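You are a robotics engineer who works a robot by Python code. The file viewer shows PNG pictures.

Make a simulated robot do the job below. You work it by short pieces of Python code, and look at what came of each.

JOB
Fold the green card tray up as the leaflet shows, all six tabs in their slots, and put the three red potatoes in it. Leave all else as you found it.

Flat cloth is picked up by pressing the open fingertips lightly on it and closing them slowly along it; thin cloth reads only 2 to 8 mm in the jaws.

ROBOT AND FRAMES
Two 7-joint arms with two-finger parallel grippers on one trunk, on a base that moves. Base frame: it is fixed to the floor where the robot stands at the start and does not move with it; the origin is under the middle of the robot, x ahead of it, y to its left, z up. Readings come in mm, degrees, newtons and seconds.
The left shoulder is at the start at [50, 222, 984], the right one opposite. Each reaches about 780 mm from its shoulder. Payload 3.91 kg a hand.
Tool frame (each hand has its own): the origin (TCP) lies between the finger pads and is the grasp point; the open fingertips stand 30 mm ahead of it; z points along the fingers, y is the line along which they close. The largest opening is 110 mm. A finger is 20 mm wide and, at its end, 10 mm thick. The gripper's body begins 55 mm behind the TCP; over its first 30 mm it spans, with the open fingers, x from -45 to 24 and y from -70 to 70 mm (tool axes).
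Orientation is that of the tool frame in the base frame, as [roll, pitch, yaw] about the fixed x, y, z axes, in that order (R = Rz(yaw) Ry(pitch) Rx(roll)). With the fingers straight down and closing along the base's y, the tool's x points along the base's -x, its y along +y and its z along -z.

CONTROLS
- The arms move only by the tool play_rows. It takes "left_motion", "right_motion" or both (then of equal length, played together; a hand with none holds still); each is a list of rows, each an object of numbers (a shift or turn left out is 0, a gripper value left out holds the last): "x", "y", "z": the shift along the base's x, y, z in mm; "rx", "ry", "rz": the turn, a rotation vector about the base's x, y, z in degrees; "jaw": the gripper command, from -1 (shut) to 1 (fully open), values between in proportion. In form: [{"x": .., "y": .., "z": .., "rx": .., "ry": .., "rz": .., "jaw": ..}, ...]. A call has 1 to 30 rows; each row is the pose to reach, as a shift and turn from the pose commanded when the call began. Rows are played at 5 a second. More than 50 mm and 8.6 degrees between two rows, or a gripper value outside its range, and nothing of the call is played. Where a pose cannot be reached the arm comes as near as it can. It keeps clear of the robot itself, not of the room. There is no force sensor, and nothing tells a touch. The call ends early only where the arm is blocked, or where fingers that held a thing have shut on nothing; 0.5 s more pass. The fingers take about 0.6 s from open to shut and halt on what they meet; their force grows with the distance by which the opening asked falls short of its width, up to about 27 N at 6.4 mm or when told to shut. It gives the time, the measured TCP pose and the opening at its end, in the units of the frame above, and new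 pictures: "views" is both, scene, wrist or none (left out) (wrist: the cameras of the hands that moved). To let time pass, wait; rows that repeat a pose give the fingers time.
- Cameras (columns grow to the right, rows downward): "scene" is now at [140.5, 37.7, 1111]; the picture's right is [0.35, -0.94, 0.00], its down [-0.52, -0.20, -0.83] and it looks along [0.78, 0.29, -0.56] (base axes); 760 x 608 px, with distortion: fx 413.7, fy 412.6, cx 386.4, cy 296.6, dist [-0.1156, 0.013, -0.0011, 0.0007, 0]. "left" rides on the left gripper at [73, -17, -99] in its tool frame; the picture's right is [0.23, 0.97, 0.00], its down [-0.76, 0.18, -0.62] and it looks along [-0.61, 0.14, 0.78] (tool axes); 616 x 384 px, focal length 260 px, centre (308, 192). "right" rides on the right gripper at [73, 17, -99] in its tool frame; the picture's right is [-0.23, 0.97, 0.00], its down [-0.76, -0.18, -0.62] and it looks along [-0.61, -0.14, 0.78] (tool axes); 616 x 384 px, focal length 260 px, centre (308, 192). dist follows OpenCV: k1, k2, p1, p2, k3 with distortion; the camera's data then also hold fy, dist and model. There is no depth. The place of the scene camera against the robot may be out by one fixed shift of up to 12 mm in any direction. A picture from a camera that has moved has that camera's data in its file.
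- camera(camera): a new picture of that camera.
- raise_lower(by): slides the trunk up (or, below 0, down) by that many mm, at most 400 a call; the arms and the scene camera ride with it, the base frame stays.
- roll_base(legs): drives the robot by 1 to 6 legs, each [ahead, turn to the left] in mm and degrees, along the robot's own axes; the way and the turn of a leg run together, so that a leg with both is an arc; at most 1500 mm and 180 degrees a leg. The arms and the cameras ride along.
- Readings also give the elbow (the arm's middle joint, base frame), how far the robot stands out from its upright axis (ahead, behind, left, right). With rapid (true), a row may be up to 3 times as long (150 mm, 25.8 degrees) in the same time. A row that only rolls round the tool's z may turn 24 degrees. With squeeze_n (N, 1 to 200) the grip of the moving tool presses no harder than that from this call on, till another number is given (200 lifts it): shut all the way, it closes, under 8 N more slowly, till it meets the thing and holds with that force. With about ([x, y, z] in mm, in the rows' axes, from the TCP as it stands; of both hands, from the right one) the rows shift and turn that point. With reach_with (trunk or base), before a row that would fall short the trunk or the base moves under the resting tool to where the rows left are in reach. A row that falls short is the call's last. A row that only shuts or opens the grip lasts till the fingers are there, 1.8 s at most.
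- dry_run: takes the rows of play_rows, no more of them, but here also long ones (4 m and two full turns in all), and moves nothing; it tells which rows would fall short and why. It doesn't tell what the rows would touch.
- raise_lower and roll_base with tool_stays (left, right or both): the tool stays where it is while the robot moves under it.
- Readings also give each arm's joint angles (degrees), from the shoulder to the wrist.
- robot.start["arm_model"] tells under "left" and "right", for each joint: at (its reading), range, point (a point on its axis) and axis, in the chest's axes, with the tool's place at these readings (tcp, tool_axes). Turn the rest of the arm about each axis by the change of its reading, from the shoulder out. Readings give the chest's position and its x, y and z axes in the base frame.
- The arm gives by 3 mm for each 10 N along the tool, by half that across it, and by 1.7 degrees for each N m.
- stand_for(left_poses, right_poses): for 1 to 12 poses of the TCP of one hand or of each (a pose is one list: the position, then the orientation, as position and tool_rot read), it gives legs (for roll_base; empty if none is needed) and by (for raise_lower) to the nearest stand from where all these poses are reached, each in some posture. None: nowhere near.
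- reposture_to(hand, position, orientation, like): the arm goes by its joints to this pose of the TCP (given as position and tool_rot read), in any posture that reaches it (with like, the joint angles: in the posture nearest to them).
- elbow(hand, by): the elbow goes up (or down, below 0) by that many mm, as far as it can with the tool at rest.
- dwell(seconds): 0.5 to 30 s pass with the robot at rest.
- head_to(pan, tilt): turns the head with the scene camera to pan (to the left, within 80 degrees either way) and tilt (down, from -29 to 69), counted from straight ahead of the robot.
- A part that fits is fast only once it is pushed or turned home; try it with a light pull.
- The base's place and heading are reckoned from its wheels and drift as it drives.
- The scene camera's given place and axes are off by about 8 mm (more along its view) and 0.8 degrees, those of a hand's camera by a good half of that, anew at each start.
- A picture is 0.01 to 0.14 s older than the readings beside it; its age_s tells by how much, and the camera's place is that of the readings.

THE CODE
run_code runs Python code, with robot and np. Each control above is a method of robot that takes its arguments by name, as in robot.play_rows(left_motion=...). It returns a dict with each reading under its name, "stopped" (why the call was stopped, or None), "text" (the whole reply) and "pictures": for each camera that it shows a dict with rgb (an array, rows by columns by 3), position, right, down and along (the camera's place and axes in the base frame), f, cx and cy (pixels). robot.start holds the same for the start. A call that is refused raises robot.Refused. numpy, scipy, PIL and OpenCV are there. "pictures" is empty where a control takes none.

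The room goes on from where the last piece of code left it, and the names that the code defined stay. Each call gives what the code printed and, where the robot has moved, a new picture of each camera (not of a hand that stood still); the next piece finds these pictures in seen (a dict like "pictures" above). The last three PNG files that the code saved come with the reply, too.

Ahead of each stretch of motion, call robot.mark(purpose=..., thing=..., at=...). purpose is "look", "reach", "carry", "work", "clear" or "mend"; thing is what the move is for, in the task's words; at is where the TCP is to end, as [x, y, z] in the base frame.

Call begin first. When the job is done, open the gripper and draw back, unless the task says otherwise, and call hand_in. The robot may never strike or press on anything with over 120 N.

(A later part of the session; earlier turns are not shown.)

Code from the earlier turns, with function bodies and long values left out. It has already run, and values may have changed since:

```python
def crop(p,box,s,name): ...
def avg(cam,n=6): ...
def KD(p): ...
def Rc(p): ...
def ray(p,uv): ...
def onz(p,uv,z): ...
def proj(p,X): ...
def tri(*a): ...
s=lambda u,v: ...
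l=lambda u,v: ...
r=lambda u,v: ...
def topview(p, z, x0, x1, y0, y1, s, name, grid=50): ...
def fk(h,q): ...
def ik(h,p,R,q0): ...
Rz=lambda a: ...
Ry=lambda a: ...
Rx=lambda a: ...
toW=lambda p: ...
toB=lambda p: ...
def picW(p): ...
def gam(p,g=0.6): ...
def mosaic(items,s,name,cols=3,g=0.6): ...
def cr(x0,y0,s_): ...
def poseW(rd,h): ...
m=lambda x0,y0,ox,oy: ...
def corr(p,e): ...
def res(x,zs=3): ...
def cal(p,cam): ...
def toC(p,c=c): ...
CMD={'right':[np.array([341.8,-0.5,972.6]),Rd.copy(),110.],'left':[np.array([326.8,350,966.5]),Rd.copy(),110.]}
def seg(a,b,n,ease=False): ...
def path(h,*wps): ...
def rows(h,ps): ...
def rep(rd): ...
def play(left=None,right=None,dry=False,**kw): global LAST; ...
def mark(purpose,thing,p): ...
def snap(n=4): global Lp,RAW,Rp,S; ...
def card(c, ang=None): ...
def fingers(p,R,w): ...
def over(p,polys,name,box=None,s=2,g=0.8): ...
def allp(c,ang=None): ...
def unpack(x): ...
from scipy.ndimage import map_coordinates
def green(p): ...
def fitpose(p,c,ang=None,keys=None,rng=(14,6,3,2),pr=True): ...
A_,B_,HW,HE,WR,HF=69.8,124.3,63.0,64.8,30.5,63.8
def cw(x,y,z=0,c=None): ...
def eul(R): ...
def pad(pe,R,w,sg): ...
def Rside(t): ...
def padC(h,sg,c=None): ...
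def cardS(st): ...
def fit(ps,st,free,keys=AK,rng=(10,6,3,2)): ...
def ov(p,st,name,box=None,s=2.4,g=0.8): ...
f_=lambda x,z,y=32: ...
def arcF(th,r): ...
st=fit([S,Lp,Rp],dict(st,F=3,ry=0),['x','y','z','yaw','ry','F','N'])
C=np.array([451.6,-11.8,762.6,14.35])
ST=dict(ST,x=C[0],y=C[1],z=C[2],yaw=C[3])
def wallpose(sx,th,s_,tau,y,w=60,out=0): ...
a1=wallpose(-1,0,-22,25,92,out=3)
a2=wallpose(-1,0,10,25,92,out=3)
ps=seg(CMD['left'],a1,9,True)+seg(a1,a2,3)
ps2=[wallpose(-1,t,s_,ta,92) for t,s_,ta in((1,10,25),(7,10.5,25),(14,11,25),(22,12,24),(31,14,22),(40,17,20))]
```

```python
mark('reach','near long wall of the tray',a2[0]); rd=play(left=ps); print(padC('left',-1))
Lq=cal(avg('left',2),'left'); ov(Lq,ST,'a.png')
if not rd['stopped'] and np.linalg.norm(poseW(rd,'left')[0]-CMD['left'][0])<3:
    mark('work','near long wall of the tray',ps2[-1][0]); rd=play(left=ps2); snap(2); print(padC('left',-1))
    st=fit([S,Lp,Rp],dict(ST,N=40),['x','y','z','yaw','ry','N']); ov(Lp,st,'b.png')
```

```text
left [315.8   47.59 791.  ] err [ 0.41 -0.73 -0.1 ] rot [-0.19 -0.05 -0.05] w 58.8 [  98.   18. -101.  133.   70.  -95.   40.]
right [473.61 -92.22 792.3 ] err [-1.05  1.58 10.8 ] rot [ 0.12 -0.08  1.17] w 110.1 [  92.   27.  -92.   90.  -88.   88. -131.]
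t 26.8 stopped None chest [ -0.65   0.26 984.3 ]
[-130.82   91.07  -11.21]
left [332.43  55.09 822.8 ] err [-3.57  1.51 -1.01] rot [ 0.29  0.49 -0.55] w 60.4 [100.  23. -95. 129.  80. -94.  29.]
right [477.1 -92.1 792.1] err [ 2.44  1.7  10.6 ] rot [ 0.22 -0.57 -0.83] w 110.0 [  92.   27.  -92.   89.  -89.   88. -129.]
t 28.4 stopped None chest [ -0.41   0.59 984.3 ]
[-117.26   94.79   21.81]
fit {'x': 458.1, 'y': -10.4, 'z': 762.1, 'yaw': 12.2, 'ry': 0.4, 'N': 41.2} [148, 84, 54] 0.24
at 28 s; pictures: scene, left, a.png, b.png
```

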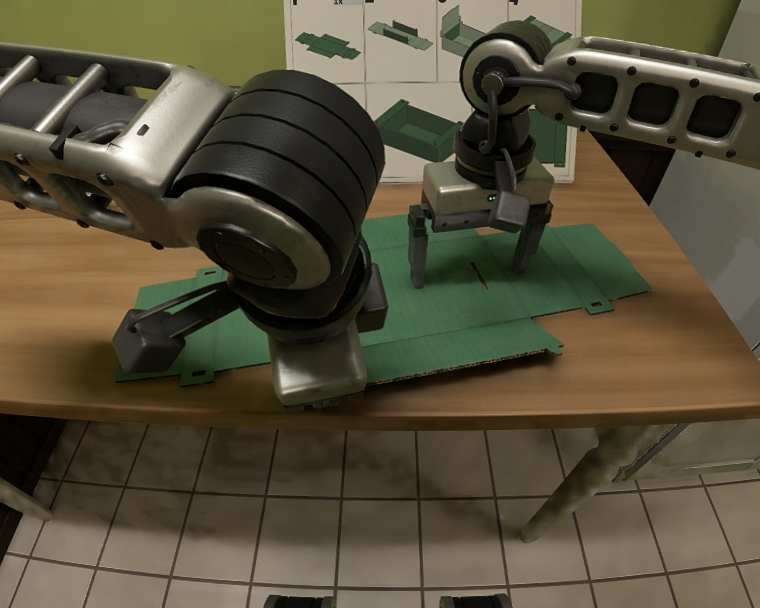

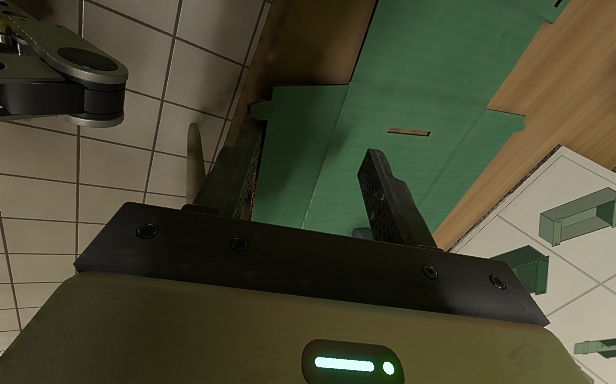

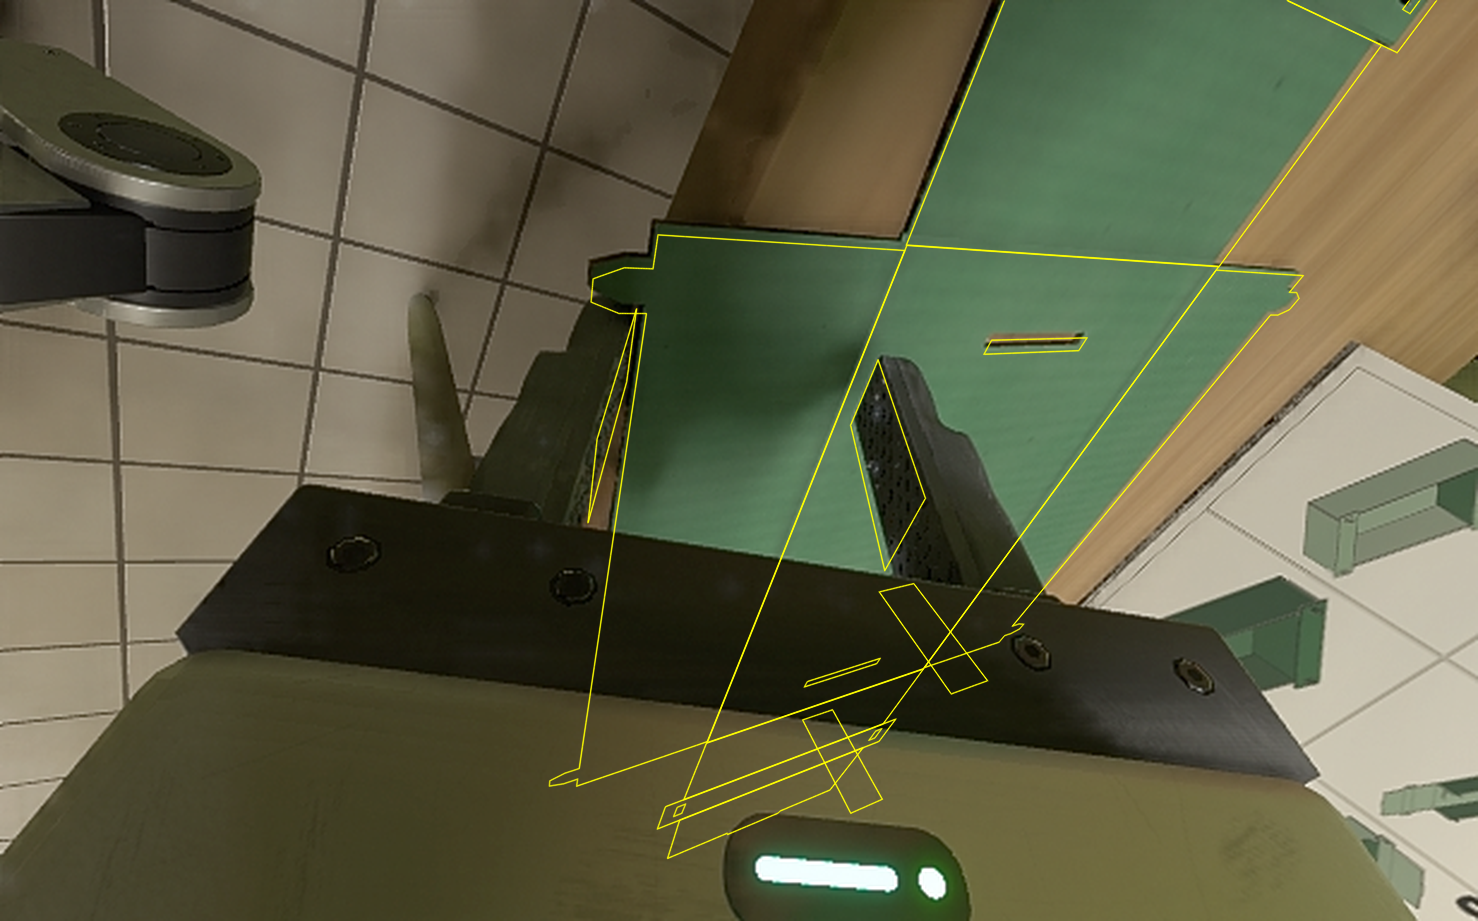

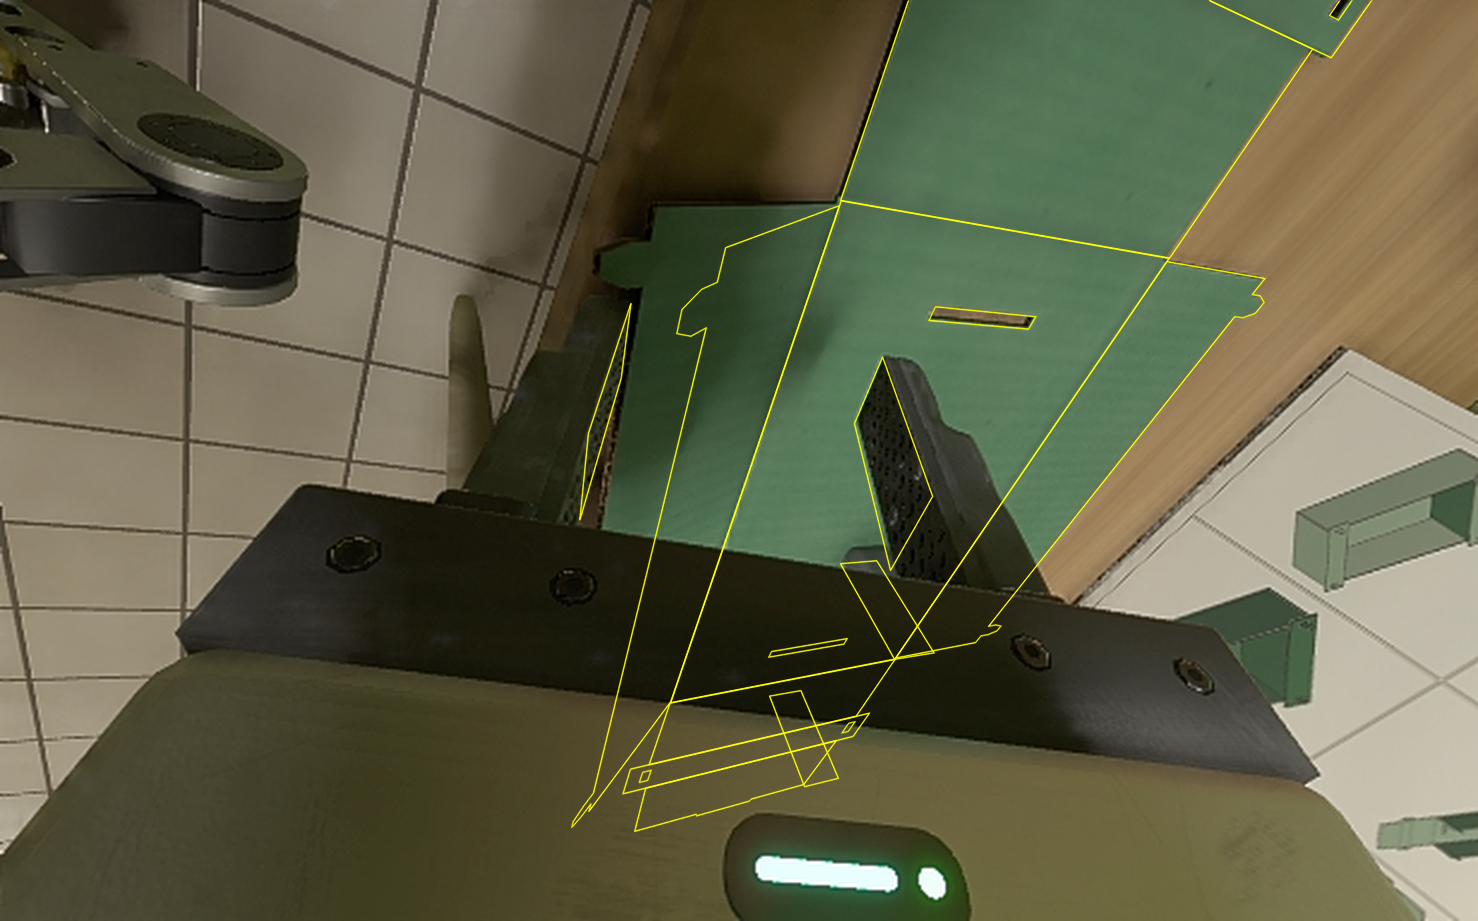

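```python
st=fit([S,Lp,Rp],dict(st,N=28),['x','y','z','yaw','ry','N'])
print(padC('left',-1,np.array([st[k] for k in('x','y','z','yaw')])))
C=np.array([457.6,-10.5,762.6,12.3])
ps2=[wallpose(-1,t,s_,ta,89) for t,s_,ta in((34,9,20),(42,9,20),(50,9.5,19),(59,11,17),(68,14,13),(77,17,8),(85,19,3),(90,20,0))]
mark('work','near long wall of the tray',ps2[-1][0]); rd=play(left=ps2); snap(2); print(padC('left',-1))
st=fit([S,Lp,Rp],dict(st,N=90),['x','y','z','yaw','N']); ov(Lp,st,'b.png'); ov(Rp,st,'c.png')
```

```text
fit {'x': 458.1, 'y': -10.3, 'z': 762.1, 'yaw': 12.2, 'ry': 0.4, 'N': 22.8} [155, 86, 55] 0.25
[-127.44   90.26   22.32]
left [395.56  67.31 837.8 ] err [-1.95 -0.18  2.2 ] rot [-0.45  0.21 -0.  ] w 59.8 [ 97.  28. -90. 106.  97. -91.   1.]
right [477.4  -92.43 792.1 ] err [ 2.74  1.37 10.6 ] rot [ 0.14 -0.69 -0.83] w 110.0 [  92.   27.  -93.   89.  -89.   88. -129.]
t 30.4 stopped None chest [ -0.39   0.37 984.6 ]
[-74.1   89.04  45.36]
fit {'x': 460.4, 'y': -9.4, 'z': 762.5, 'yaw': 11.3, 'N': 88.5} [211, 58, 60] 0.47
at 30 s; pictures: scene, left, b.png, c.png
```

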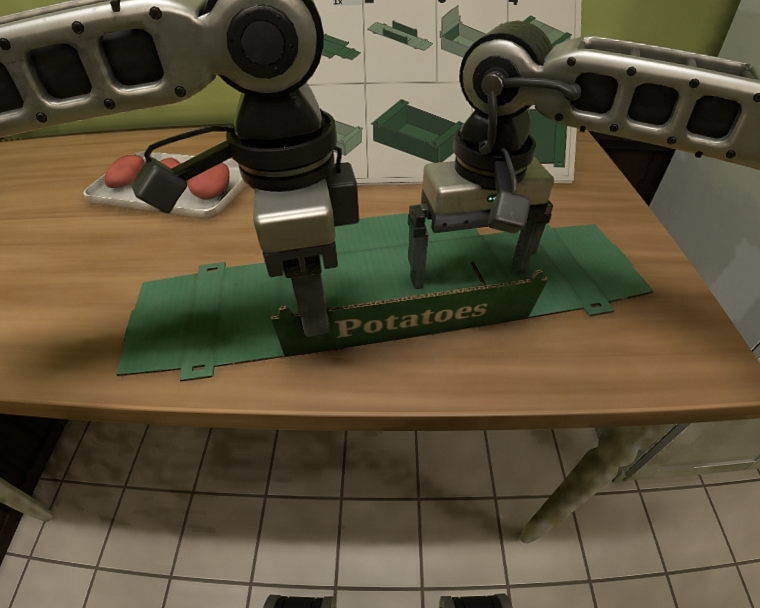

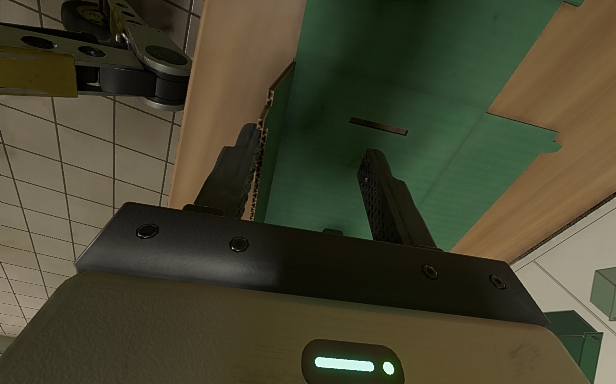

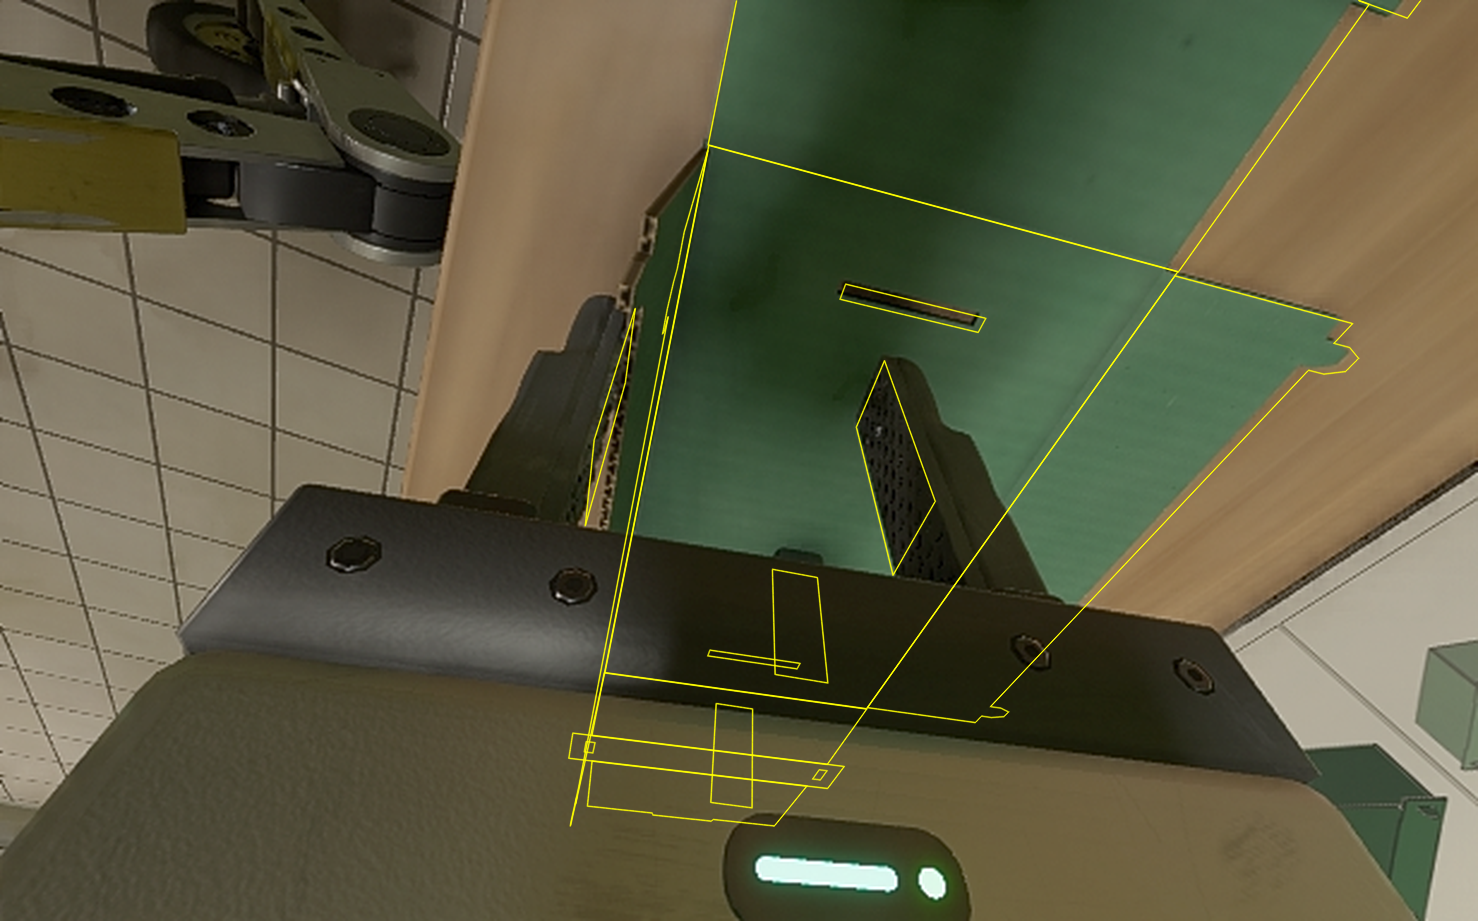

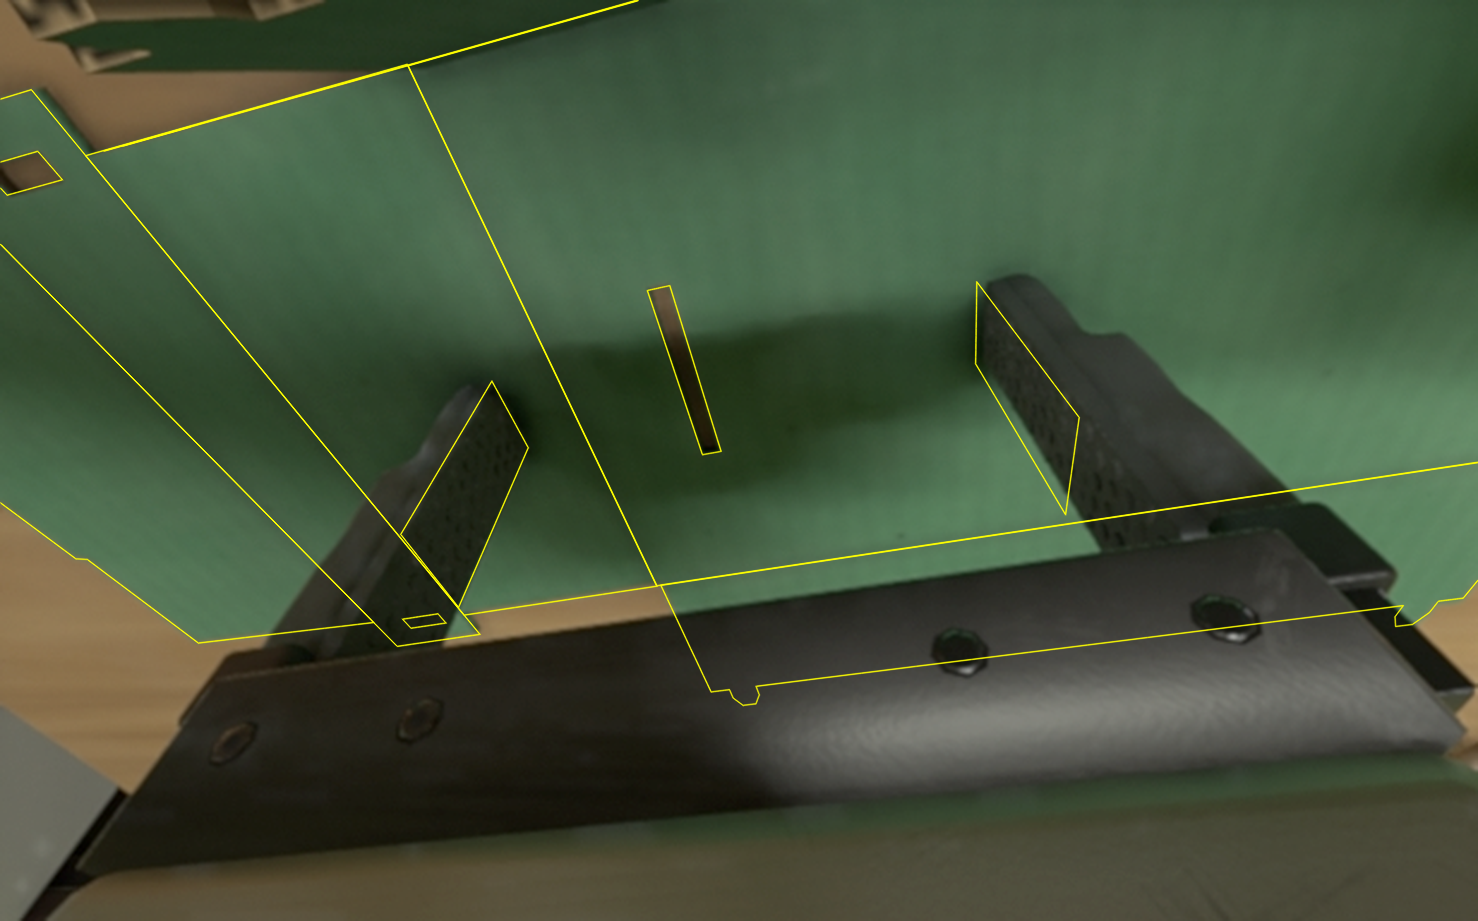

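```python
T_=2.5
def card(c,ang=None,face=None):
    fo=(FACE if face is None else face)*T_/2
    g=dict(N=0,F=0,L1=0,L2=0,L3=0,R1=0,R2=0,R3=0); g.update(ang or {}); P={}; z0=-T_/2
    P['base']=[(-A_,-B_,z0+fo),(A_,-B_,z0+fo),(A_,B_,z0+fo),(-A_,B_,z0+fo)]
    for k,sx in(('N',-1),('F',1)):
        a=np.radians(g[k]); pl=[(0,-122.6),(HW,-122.6),(HW,-115.7),(HW+5,-115.7),(HW+12,-113.2),(HW+12,-108.2),(HW+5,-105.7),(HW,-105.7)]
        pl+=[(d,-y) for d,y in pl[::-1]]
        P[k]=[(sx*(A_+d*np.cos(a)-fo*np.sin(a)),y,z0+d*np.sin(a)+fo*np.cos(a)) for d,y in pl]
    for k,sy in(('L',1),('R',-1)):
        P[k+'s']=[(-22.6,sy*92.3,0),(22.6,sy*92.3,0),(22.6,sy*97,0),(-22.6,sy*97,0)]
        o=np.array([0,sy*B_,z0]); a=0
        for i,(ln,w0,w1) in enumerate(((HE,69.7,69.7),(WR,80.3,80.3),(HF,66.7,63.6))):
            a+=np.radians(g[k+str(i+1)]); d=np.array([0,sy*np.cos(a),np.sin(a)]); nn=np.array([0,-sy*np.sin(a),np.cos(a)]); f=lambda x,t:o+d*t+[x,0,0]+fo*nn
            if i<2: P[k+str(i+1)]=[f(-w0,0),f(-w1,ln),f(w1,ln),f(w0,0)]
            else: P[k+'3']=[f(-w0,0),f(-w1,ln),f(-21,ln),f(-20,ln+3),f(20,ln+3),f(21,ln),f(w1,ln),f(w0,0)]
            if i==1:
                for nm,sx in(('n',-1),('f',1)): P[k+nm]=[f(sx*67.2,7.8),f(sx*72.3,7.8),f(sx*72.3,20.4),f(sx*67.2,20.4)]
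            o=o+d*ln
    return {k:np.array(v,float)@Rz(c[3]).T+c[:3] for k,v in P.items()}
FACE=1
def ovm(p,st,name,box=None,s=2.4,g=0.8,face=0):
    global FACE
    FACE=face
    try: ov(p,st,name,box,s,g)
    finally: FACE=1
def tippose(sx,th,rho,y,w=60,tau=0):
    t=np.radians(th); return pad(cw(sx*(A_+rho*np.cos(t)+1.25*np.sin(t)),y,-1.25+rho*np.sin(t)-1.25*np.cos(t)),Rside(sx*tau),w,sx)
C=np.array([459.3,-9.9,762.6,11.6])
ps=[tippose(-1,t,51,86) for t in(90,97,104,110)]
mark('work','near long wall of the tray',ps[-1][0]); rd=play(left=ps); snap(2); print(padC('left',-1))
FK=['F','L1','L2','L3','R1','R2','R3']
st=fit([S,Lp,Rp],dict(st,N=105),['x','y','z','yaw'],FK,rng=(4,2)); ovm(Lp,st,'b.png'); ovm(S,st,'a.png',(240,200,580,380),4)
```

```text
left [416.48  68.28 841.3 ] err [-2.47 -1.33  1.6 ] rot [-0.08  0.39 -0.3 ] w 59.8 [ 97.  27. -90. 101.  97. -92.  -4.]
right [477.4  -92.43 792.1 ] err [ 2.74  1.37 10.6 ] rot [ 0.14 -0.69 -0.83] w 110.0 [  92.   27.  -93.   89.  -89.   88. -129.]
t 31.5 stopped None chest [ -0.3    0.33 984.6 ]
[-56.33  85.35  48.91]
fit {'x': 460.8, 'y': -9.5, 'z': 762.8, 'yaw': 11.1} [223, 62, 54] 0.45
at 31 s; pictures: scene, left, b.png, a.png
```

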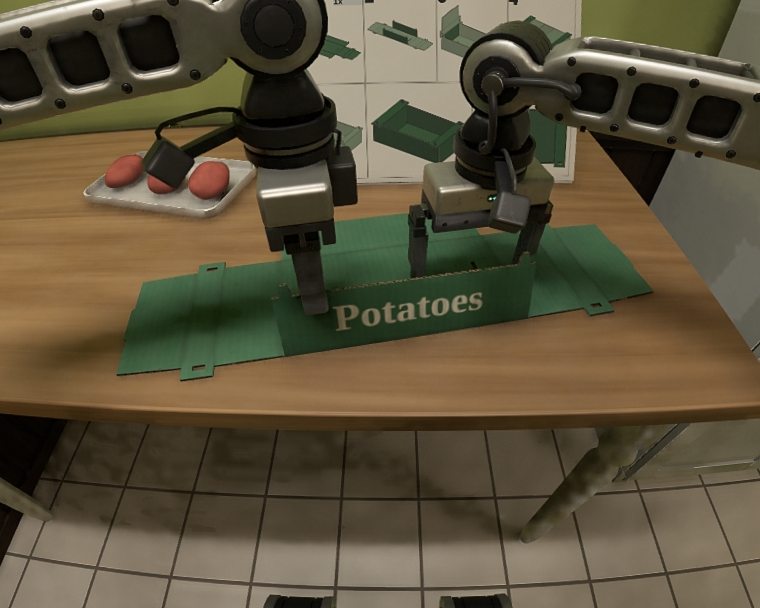

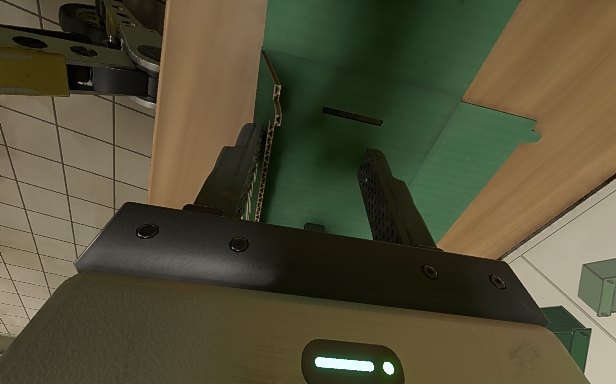

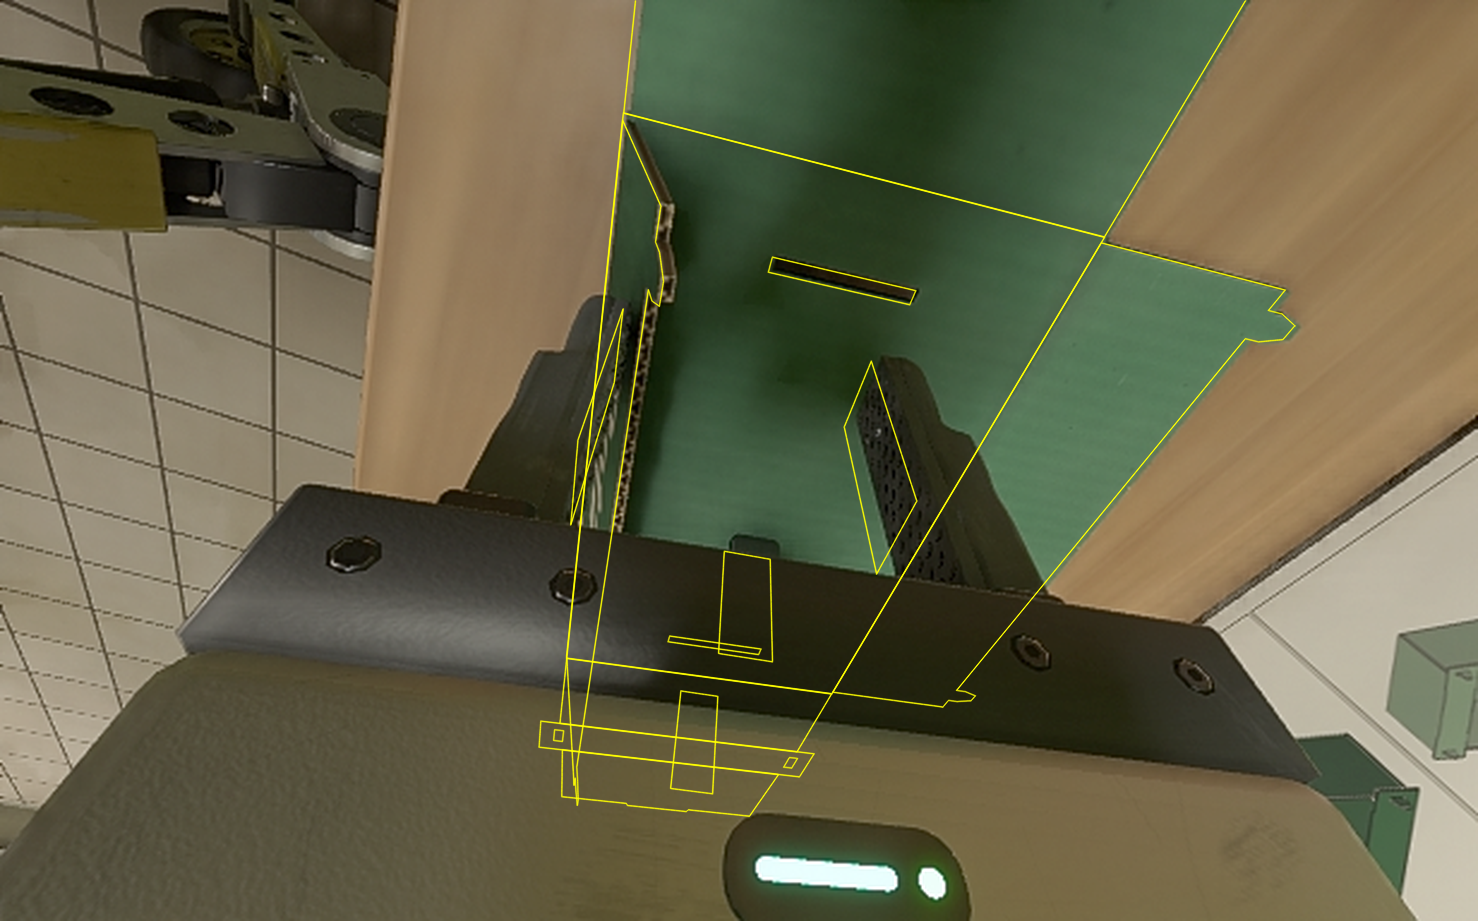

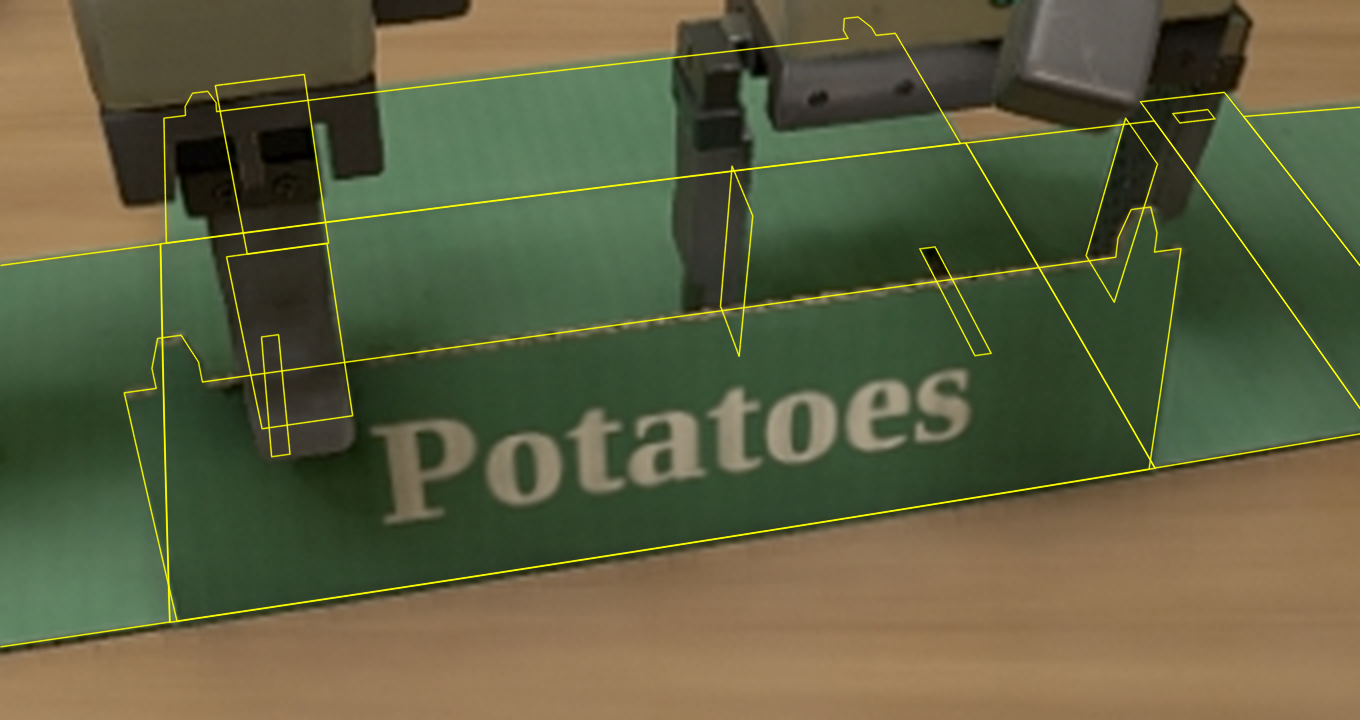

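```python
C=np.array([460.5,-9.6,762.6,11.1])
ps=[tippose(-1,t,51,86) for t in(98,86)]+[wallpose(-1,76,12,0,86),wallpose(-1,66,12,0,86)]
mark('work','near long wall of the tray',ps[-1][0]); rd=play(left=ps); snap(2); print(padC('left',-1))
st=fit([S,Lp,Rp],dict(st,N=70),['x','y','z','yaw'],FK,rng=(4,2)); ovm(Lp,st,'b.png'); ovm(S,st,'a.png',(240,200,580,380),4)
```

```text
left [377.23  61.77 837.3 ] err [-0.45 -0.02  0.08] rot [-0.06 -0.22 -0.1 ] w 58.9 [ 97.  28. -89. 110.  97. -92.   4.]
right [477.4  -92.43 792.1 ] err [ 2.74  1.37 10.6 ] rot [ 0.12 -0.59 -0.83] w 110.0 [  92.   27.  -93.   89.  -89.   88. -129.]
t 32.6 stopped None chest [ -0.17   0.39 984.5 ]
[-97.32  86.07  44.6 ]
fit {'x': 459.8, 'y': -9.8, 'z': 762.6, 'yaw': 11.4} [203, 69, 53] 0.64
at 33 s; pictures: scene, left, b.png, a.png
```

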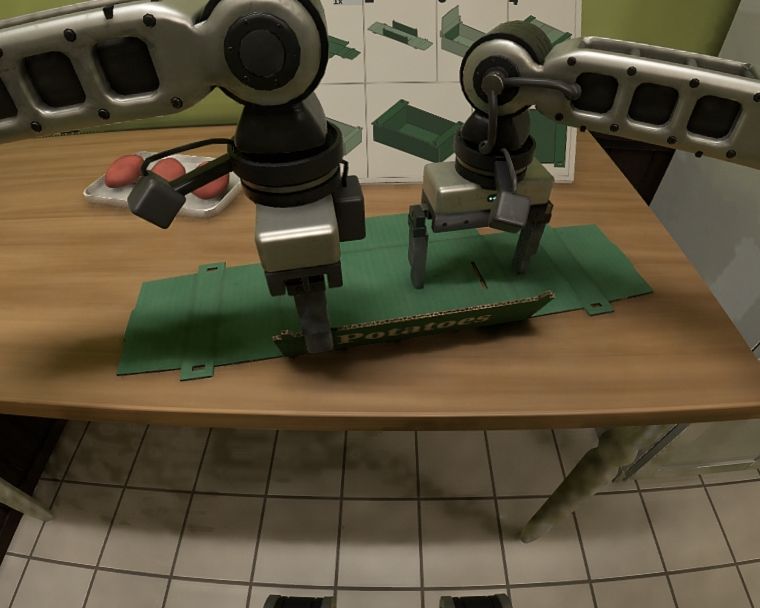

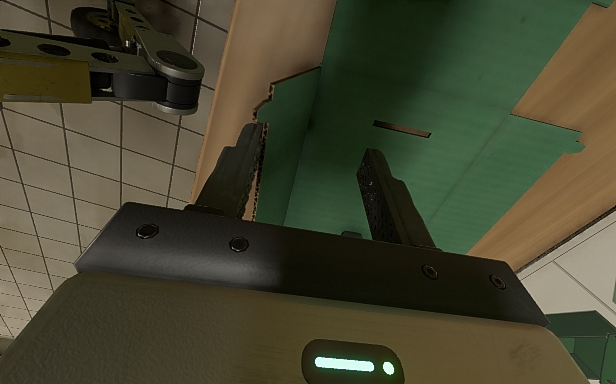

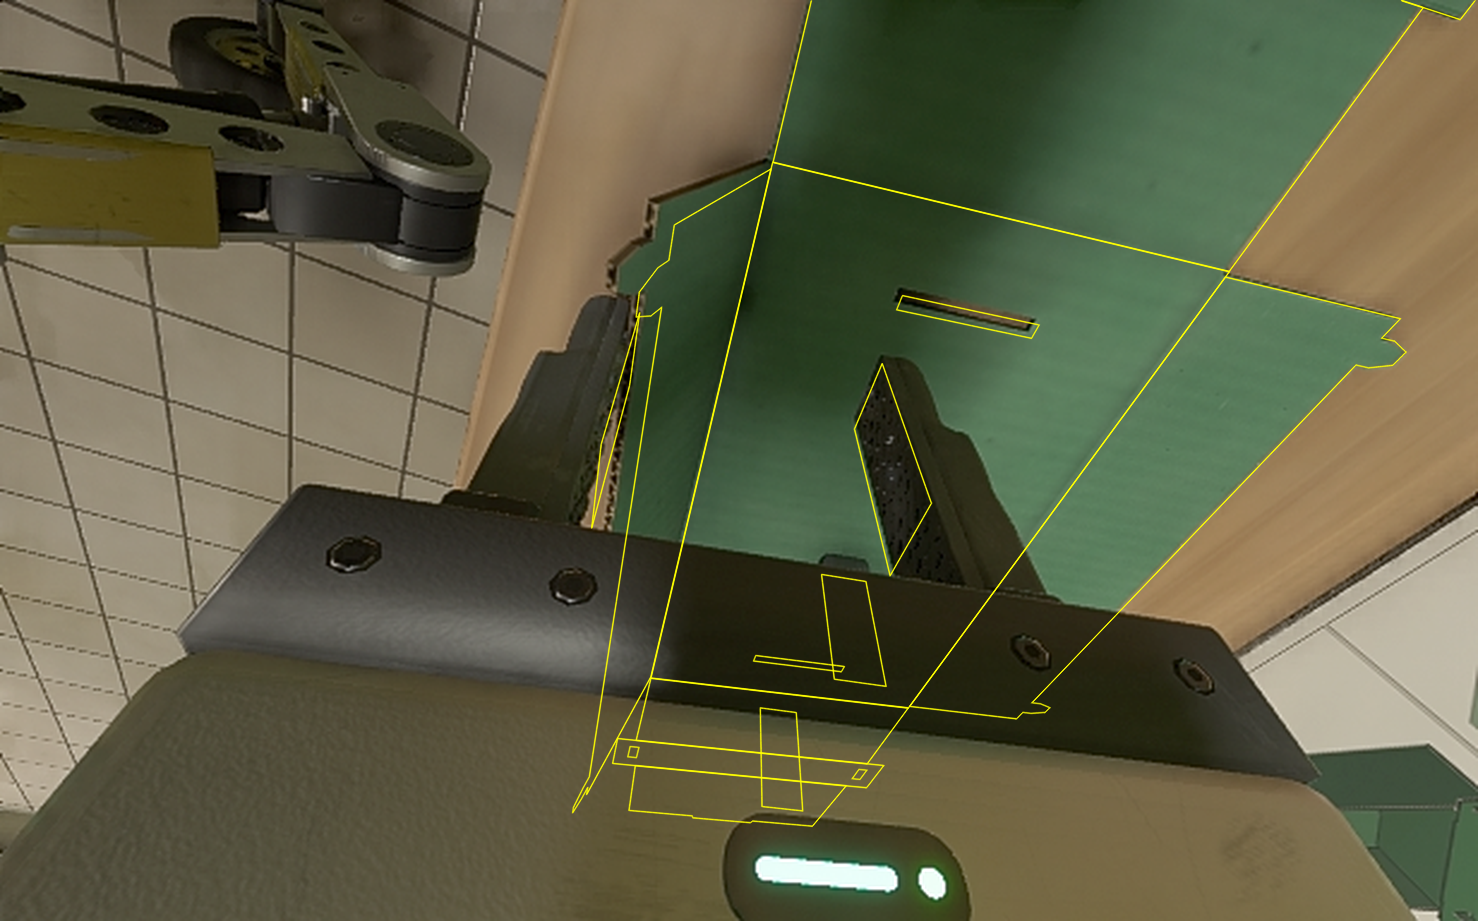

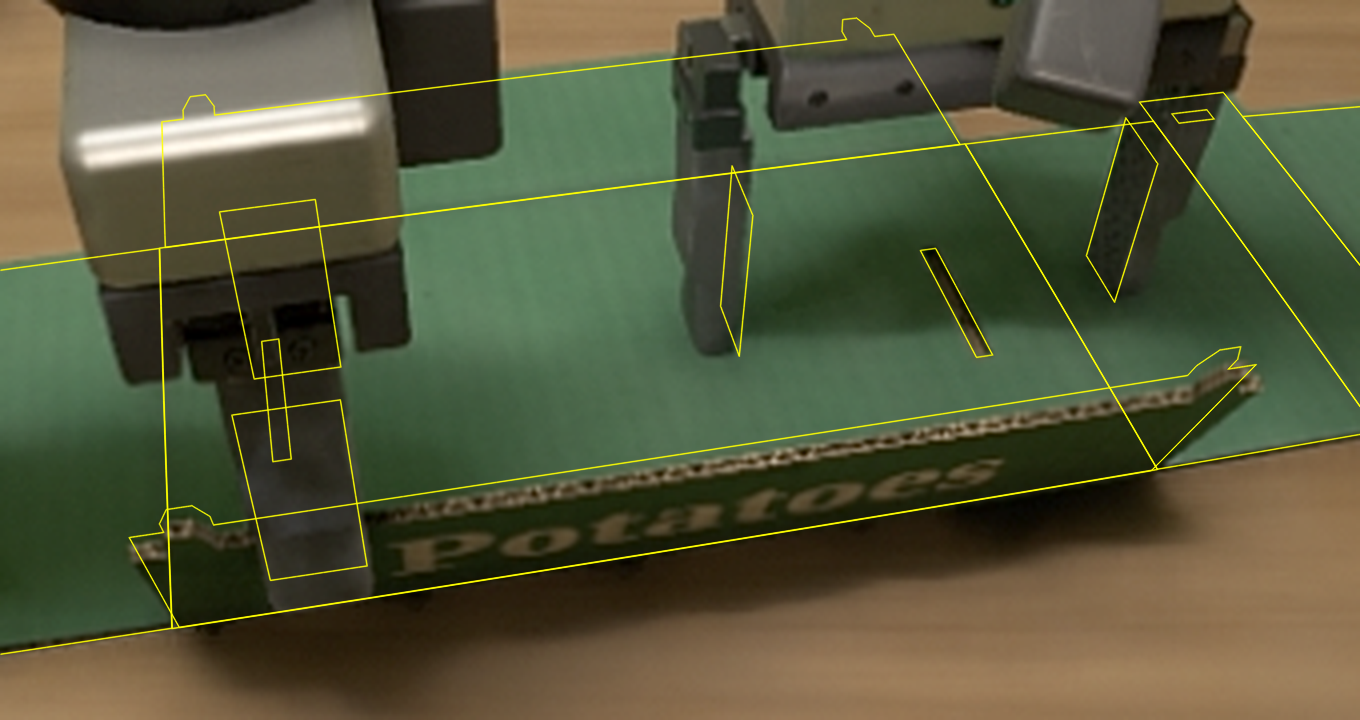

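```python
ps=[wallpose(-1,56,12,0,86),wallpose(-1,45,12,0,86)]
mark('work','near long wall of the tray',ps[-1][0]); rd=play(left=ps); snap(2); print(padC('left',-1))
def edgeangle(p,st,k,lo,hi,ys=(-100,100)):
    # score: brown corrugated top edge along the wall's top
    global FACE
    G=green(p); out=[]; FACE=0; aa=np.arange(lo,hi,0.25)
    for a in aa:
        X=cardS(dict(st,**{k:a}))[k]; t=(np.linspace(ys[0],ys[1],150)+105.7)/211.4; uv=proj(p,X[7]+(X[8]-X[7])*t[:,None])-0.5
        out.append(map_coordinates(G,[uv[:,1],uv[:,0]],order=1).mean())
    FACE=1; out=np.array(out); i=out.argmin(); w=np.clip(out.min()+0.4*(np.median(out)-out.min())-out,0,None)*(abs(aa-aa[i])<4)
    return round(float((aa*w).sum()/max(w.sum(),1e-9)),2),round(float(out.min()),1),round(float(np.median(out)),1)
a=edgeangle(S,st,'N',45,80,(-100,50)); print(a); st['N']=a[0]
ovm(Lp,st,'b.png'); ovm(S,st,'a.png',(240,200,580,380),4)
```

```text
left [359.34  57.34 822.7 ] err [-0.23 -0.9  -0.82] rot [-0.06 -0.22 -0.1 ] w 58.9 [ 95.  28. -90. 114.  95. -90.   8.]
right [477.4  -92.43 792.1 ] err [ 2.74  1.37 10.6 ] rot [ 0.12 -0.59 -0.83] w 110.0 [  92.   27.  -93.   89.  -89.   88. -129.]
t 33.5 stopped None chest [ -0.13   0.48 984.5 ]
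[-115.72   85.16   30.  ]
(49.05, -14.4, 27.4)
at 33 s; pictures: scene, left, b.png, a.png
```

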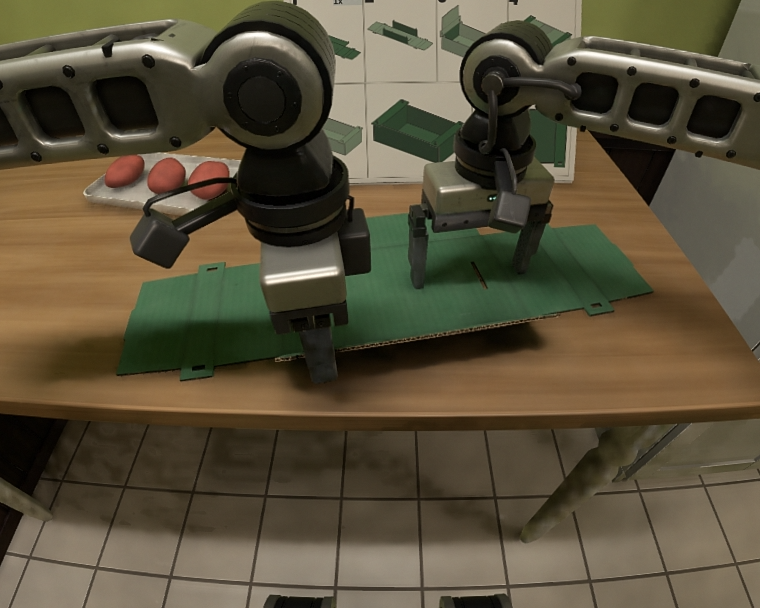

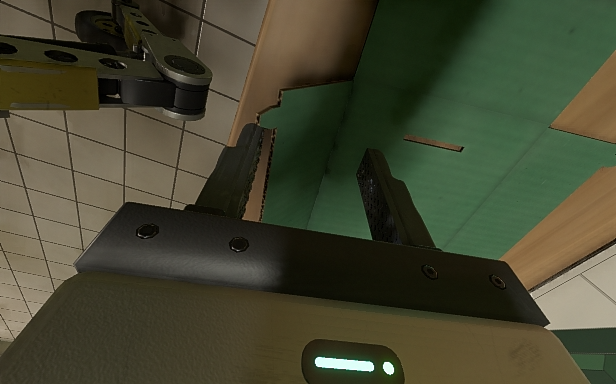

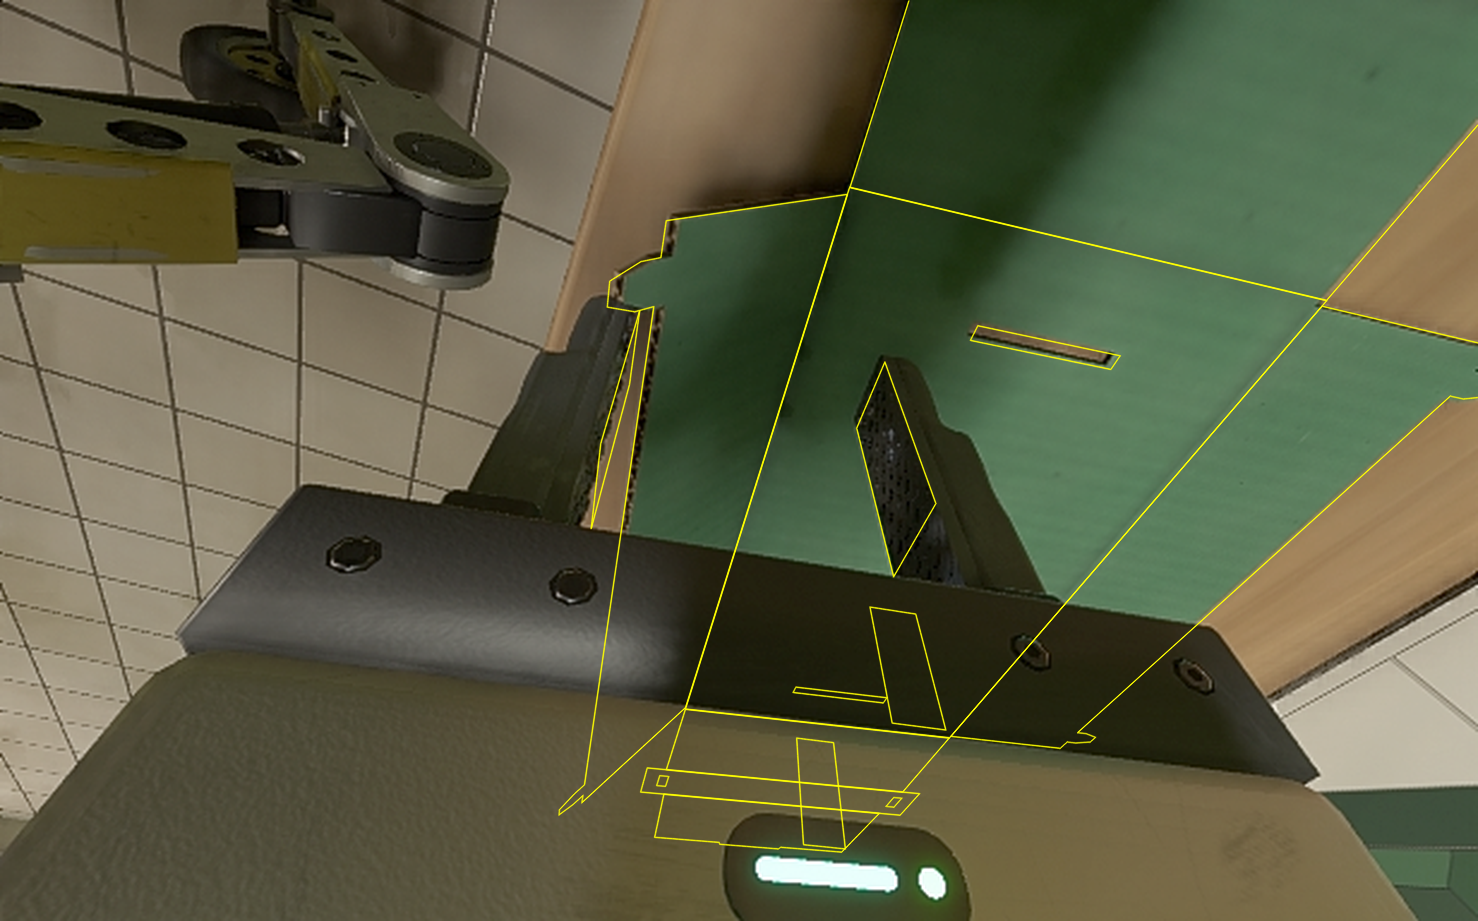

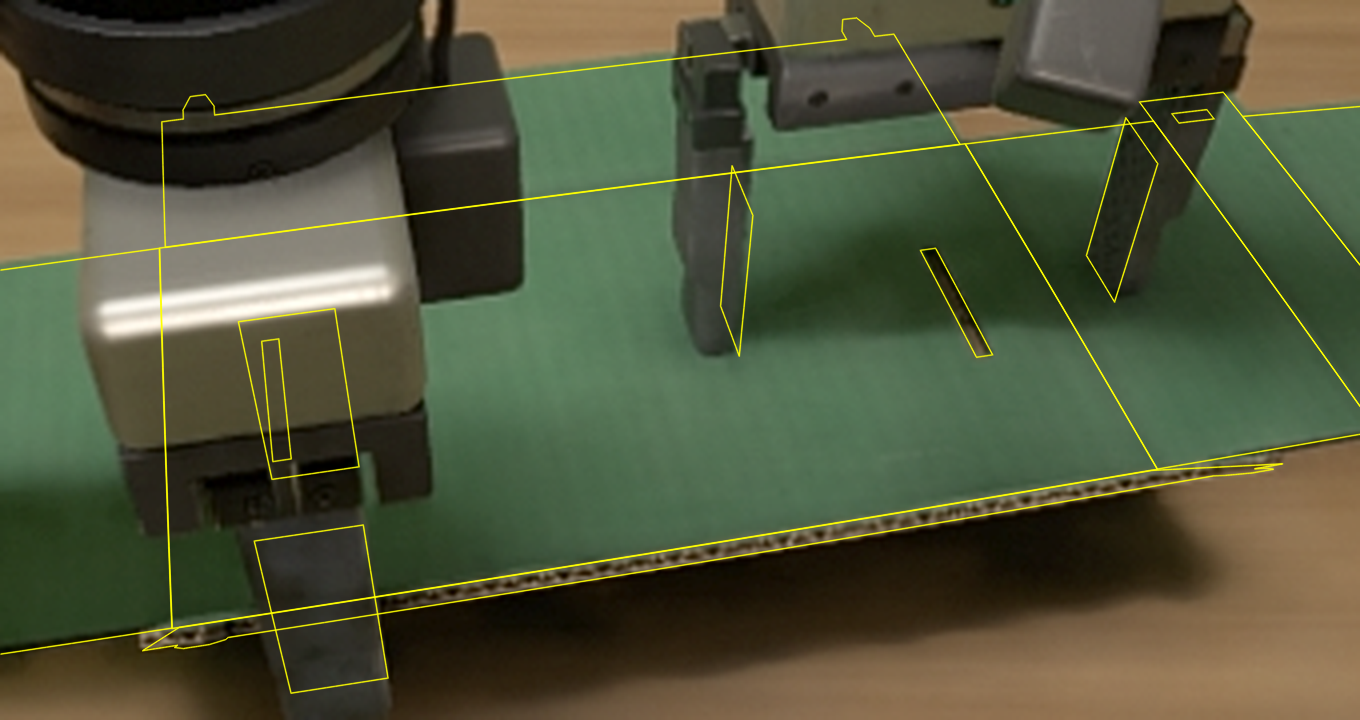

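```python
def wallpose(sx,th,s_,tau,y,w=60,out=0):
    t=np.radians(th); ta=np.radians(tau)
    ex=A_+HW*np.cos(t)+1.25*np.sin(t)-s_*np.sin(ta)+out; ez=-1.25+HW*np.sin(t)-1.25*np.cos(t)-s_*np.cos(ta)
    return pad(cw(sx*ex,y,ez),Rside(sx*tau),w,sx)
C=np.array([460.2,-9.7,762.6,11.2])
ps=[wallpose(-1,47,12,0,62),wallpose(-1,50,12,0,45)]+[wallpose(-1,t,12,0,45) for t in(62,76,90)]+[tippose(-1,t,51,45) for t in(104,118,131,143,151)]
mark('work','near long wall of the tray',ps[-1][0]); rd=play(left=ps); snap(2); print(padC('left',-1))
st=fit([S,Lp,Rp],dict(st,N=148),['x','y','z','yaw'],FK,rng=(4,2))
ovm(Lp,st,'b.png'); ovm(S,st,'a.png',(240,200,580,380),4)
```

```text
left [454.83  36.1  819.5 ] err [-0.75  0.84  2.33] rot [-0.25  0.26 -0.3 ] w 59.6 [ 94.  19. -91.  88.  94. -90. -10.]
right [477.3 -92.4 792.1] err [ 2.64  1.41 10.6 ] rot [ 0.14 -0.69 -0.83] w 110.0 [  92.   27.  -92.   89.  -89.   88. -129.]
t 35.8 stopped None chest [ -0.3    0.33 984.3 ]
[-26.33  46.02  27.06]
fit {'x': 460.3, 'y': -9.7, 'z': 762.7, 'yaw': 11.2} [226, 49, 54] 0.3
at 36 s; pictures: scene, left, b.png, a.png
```

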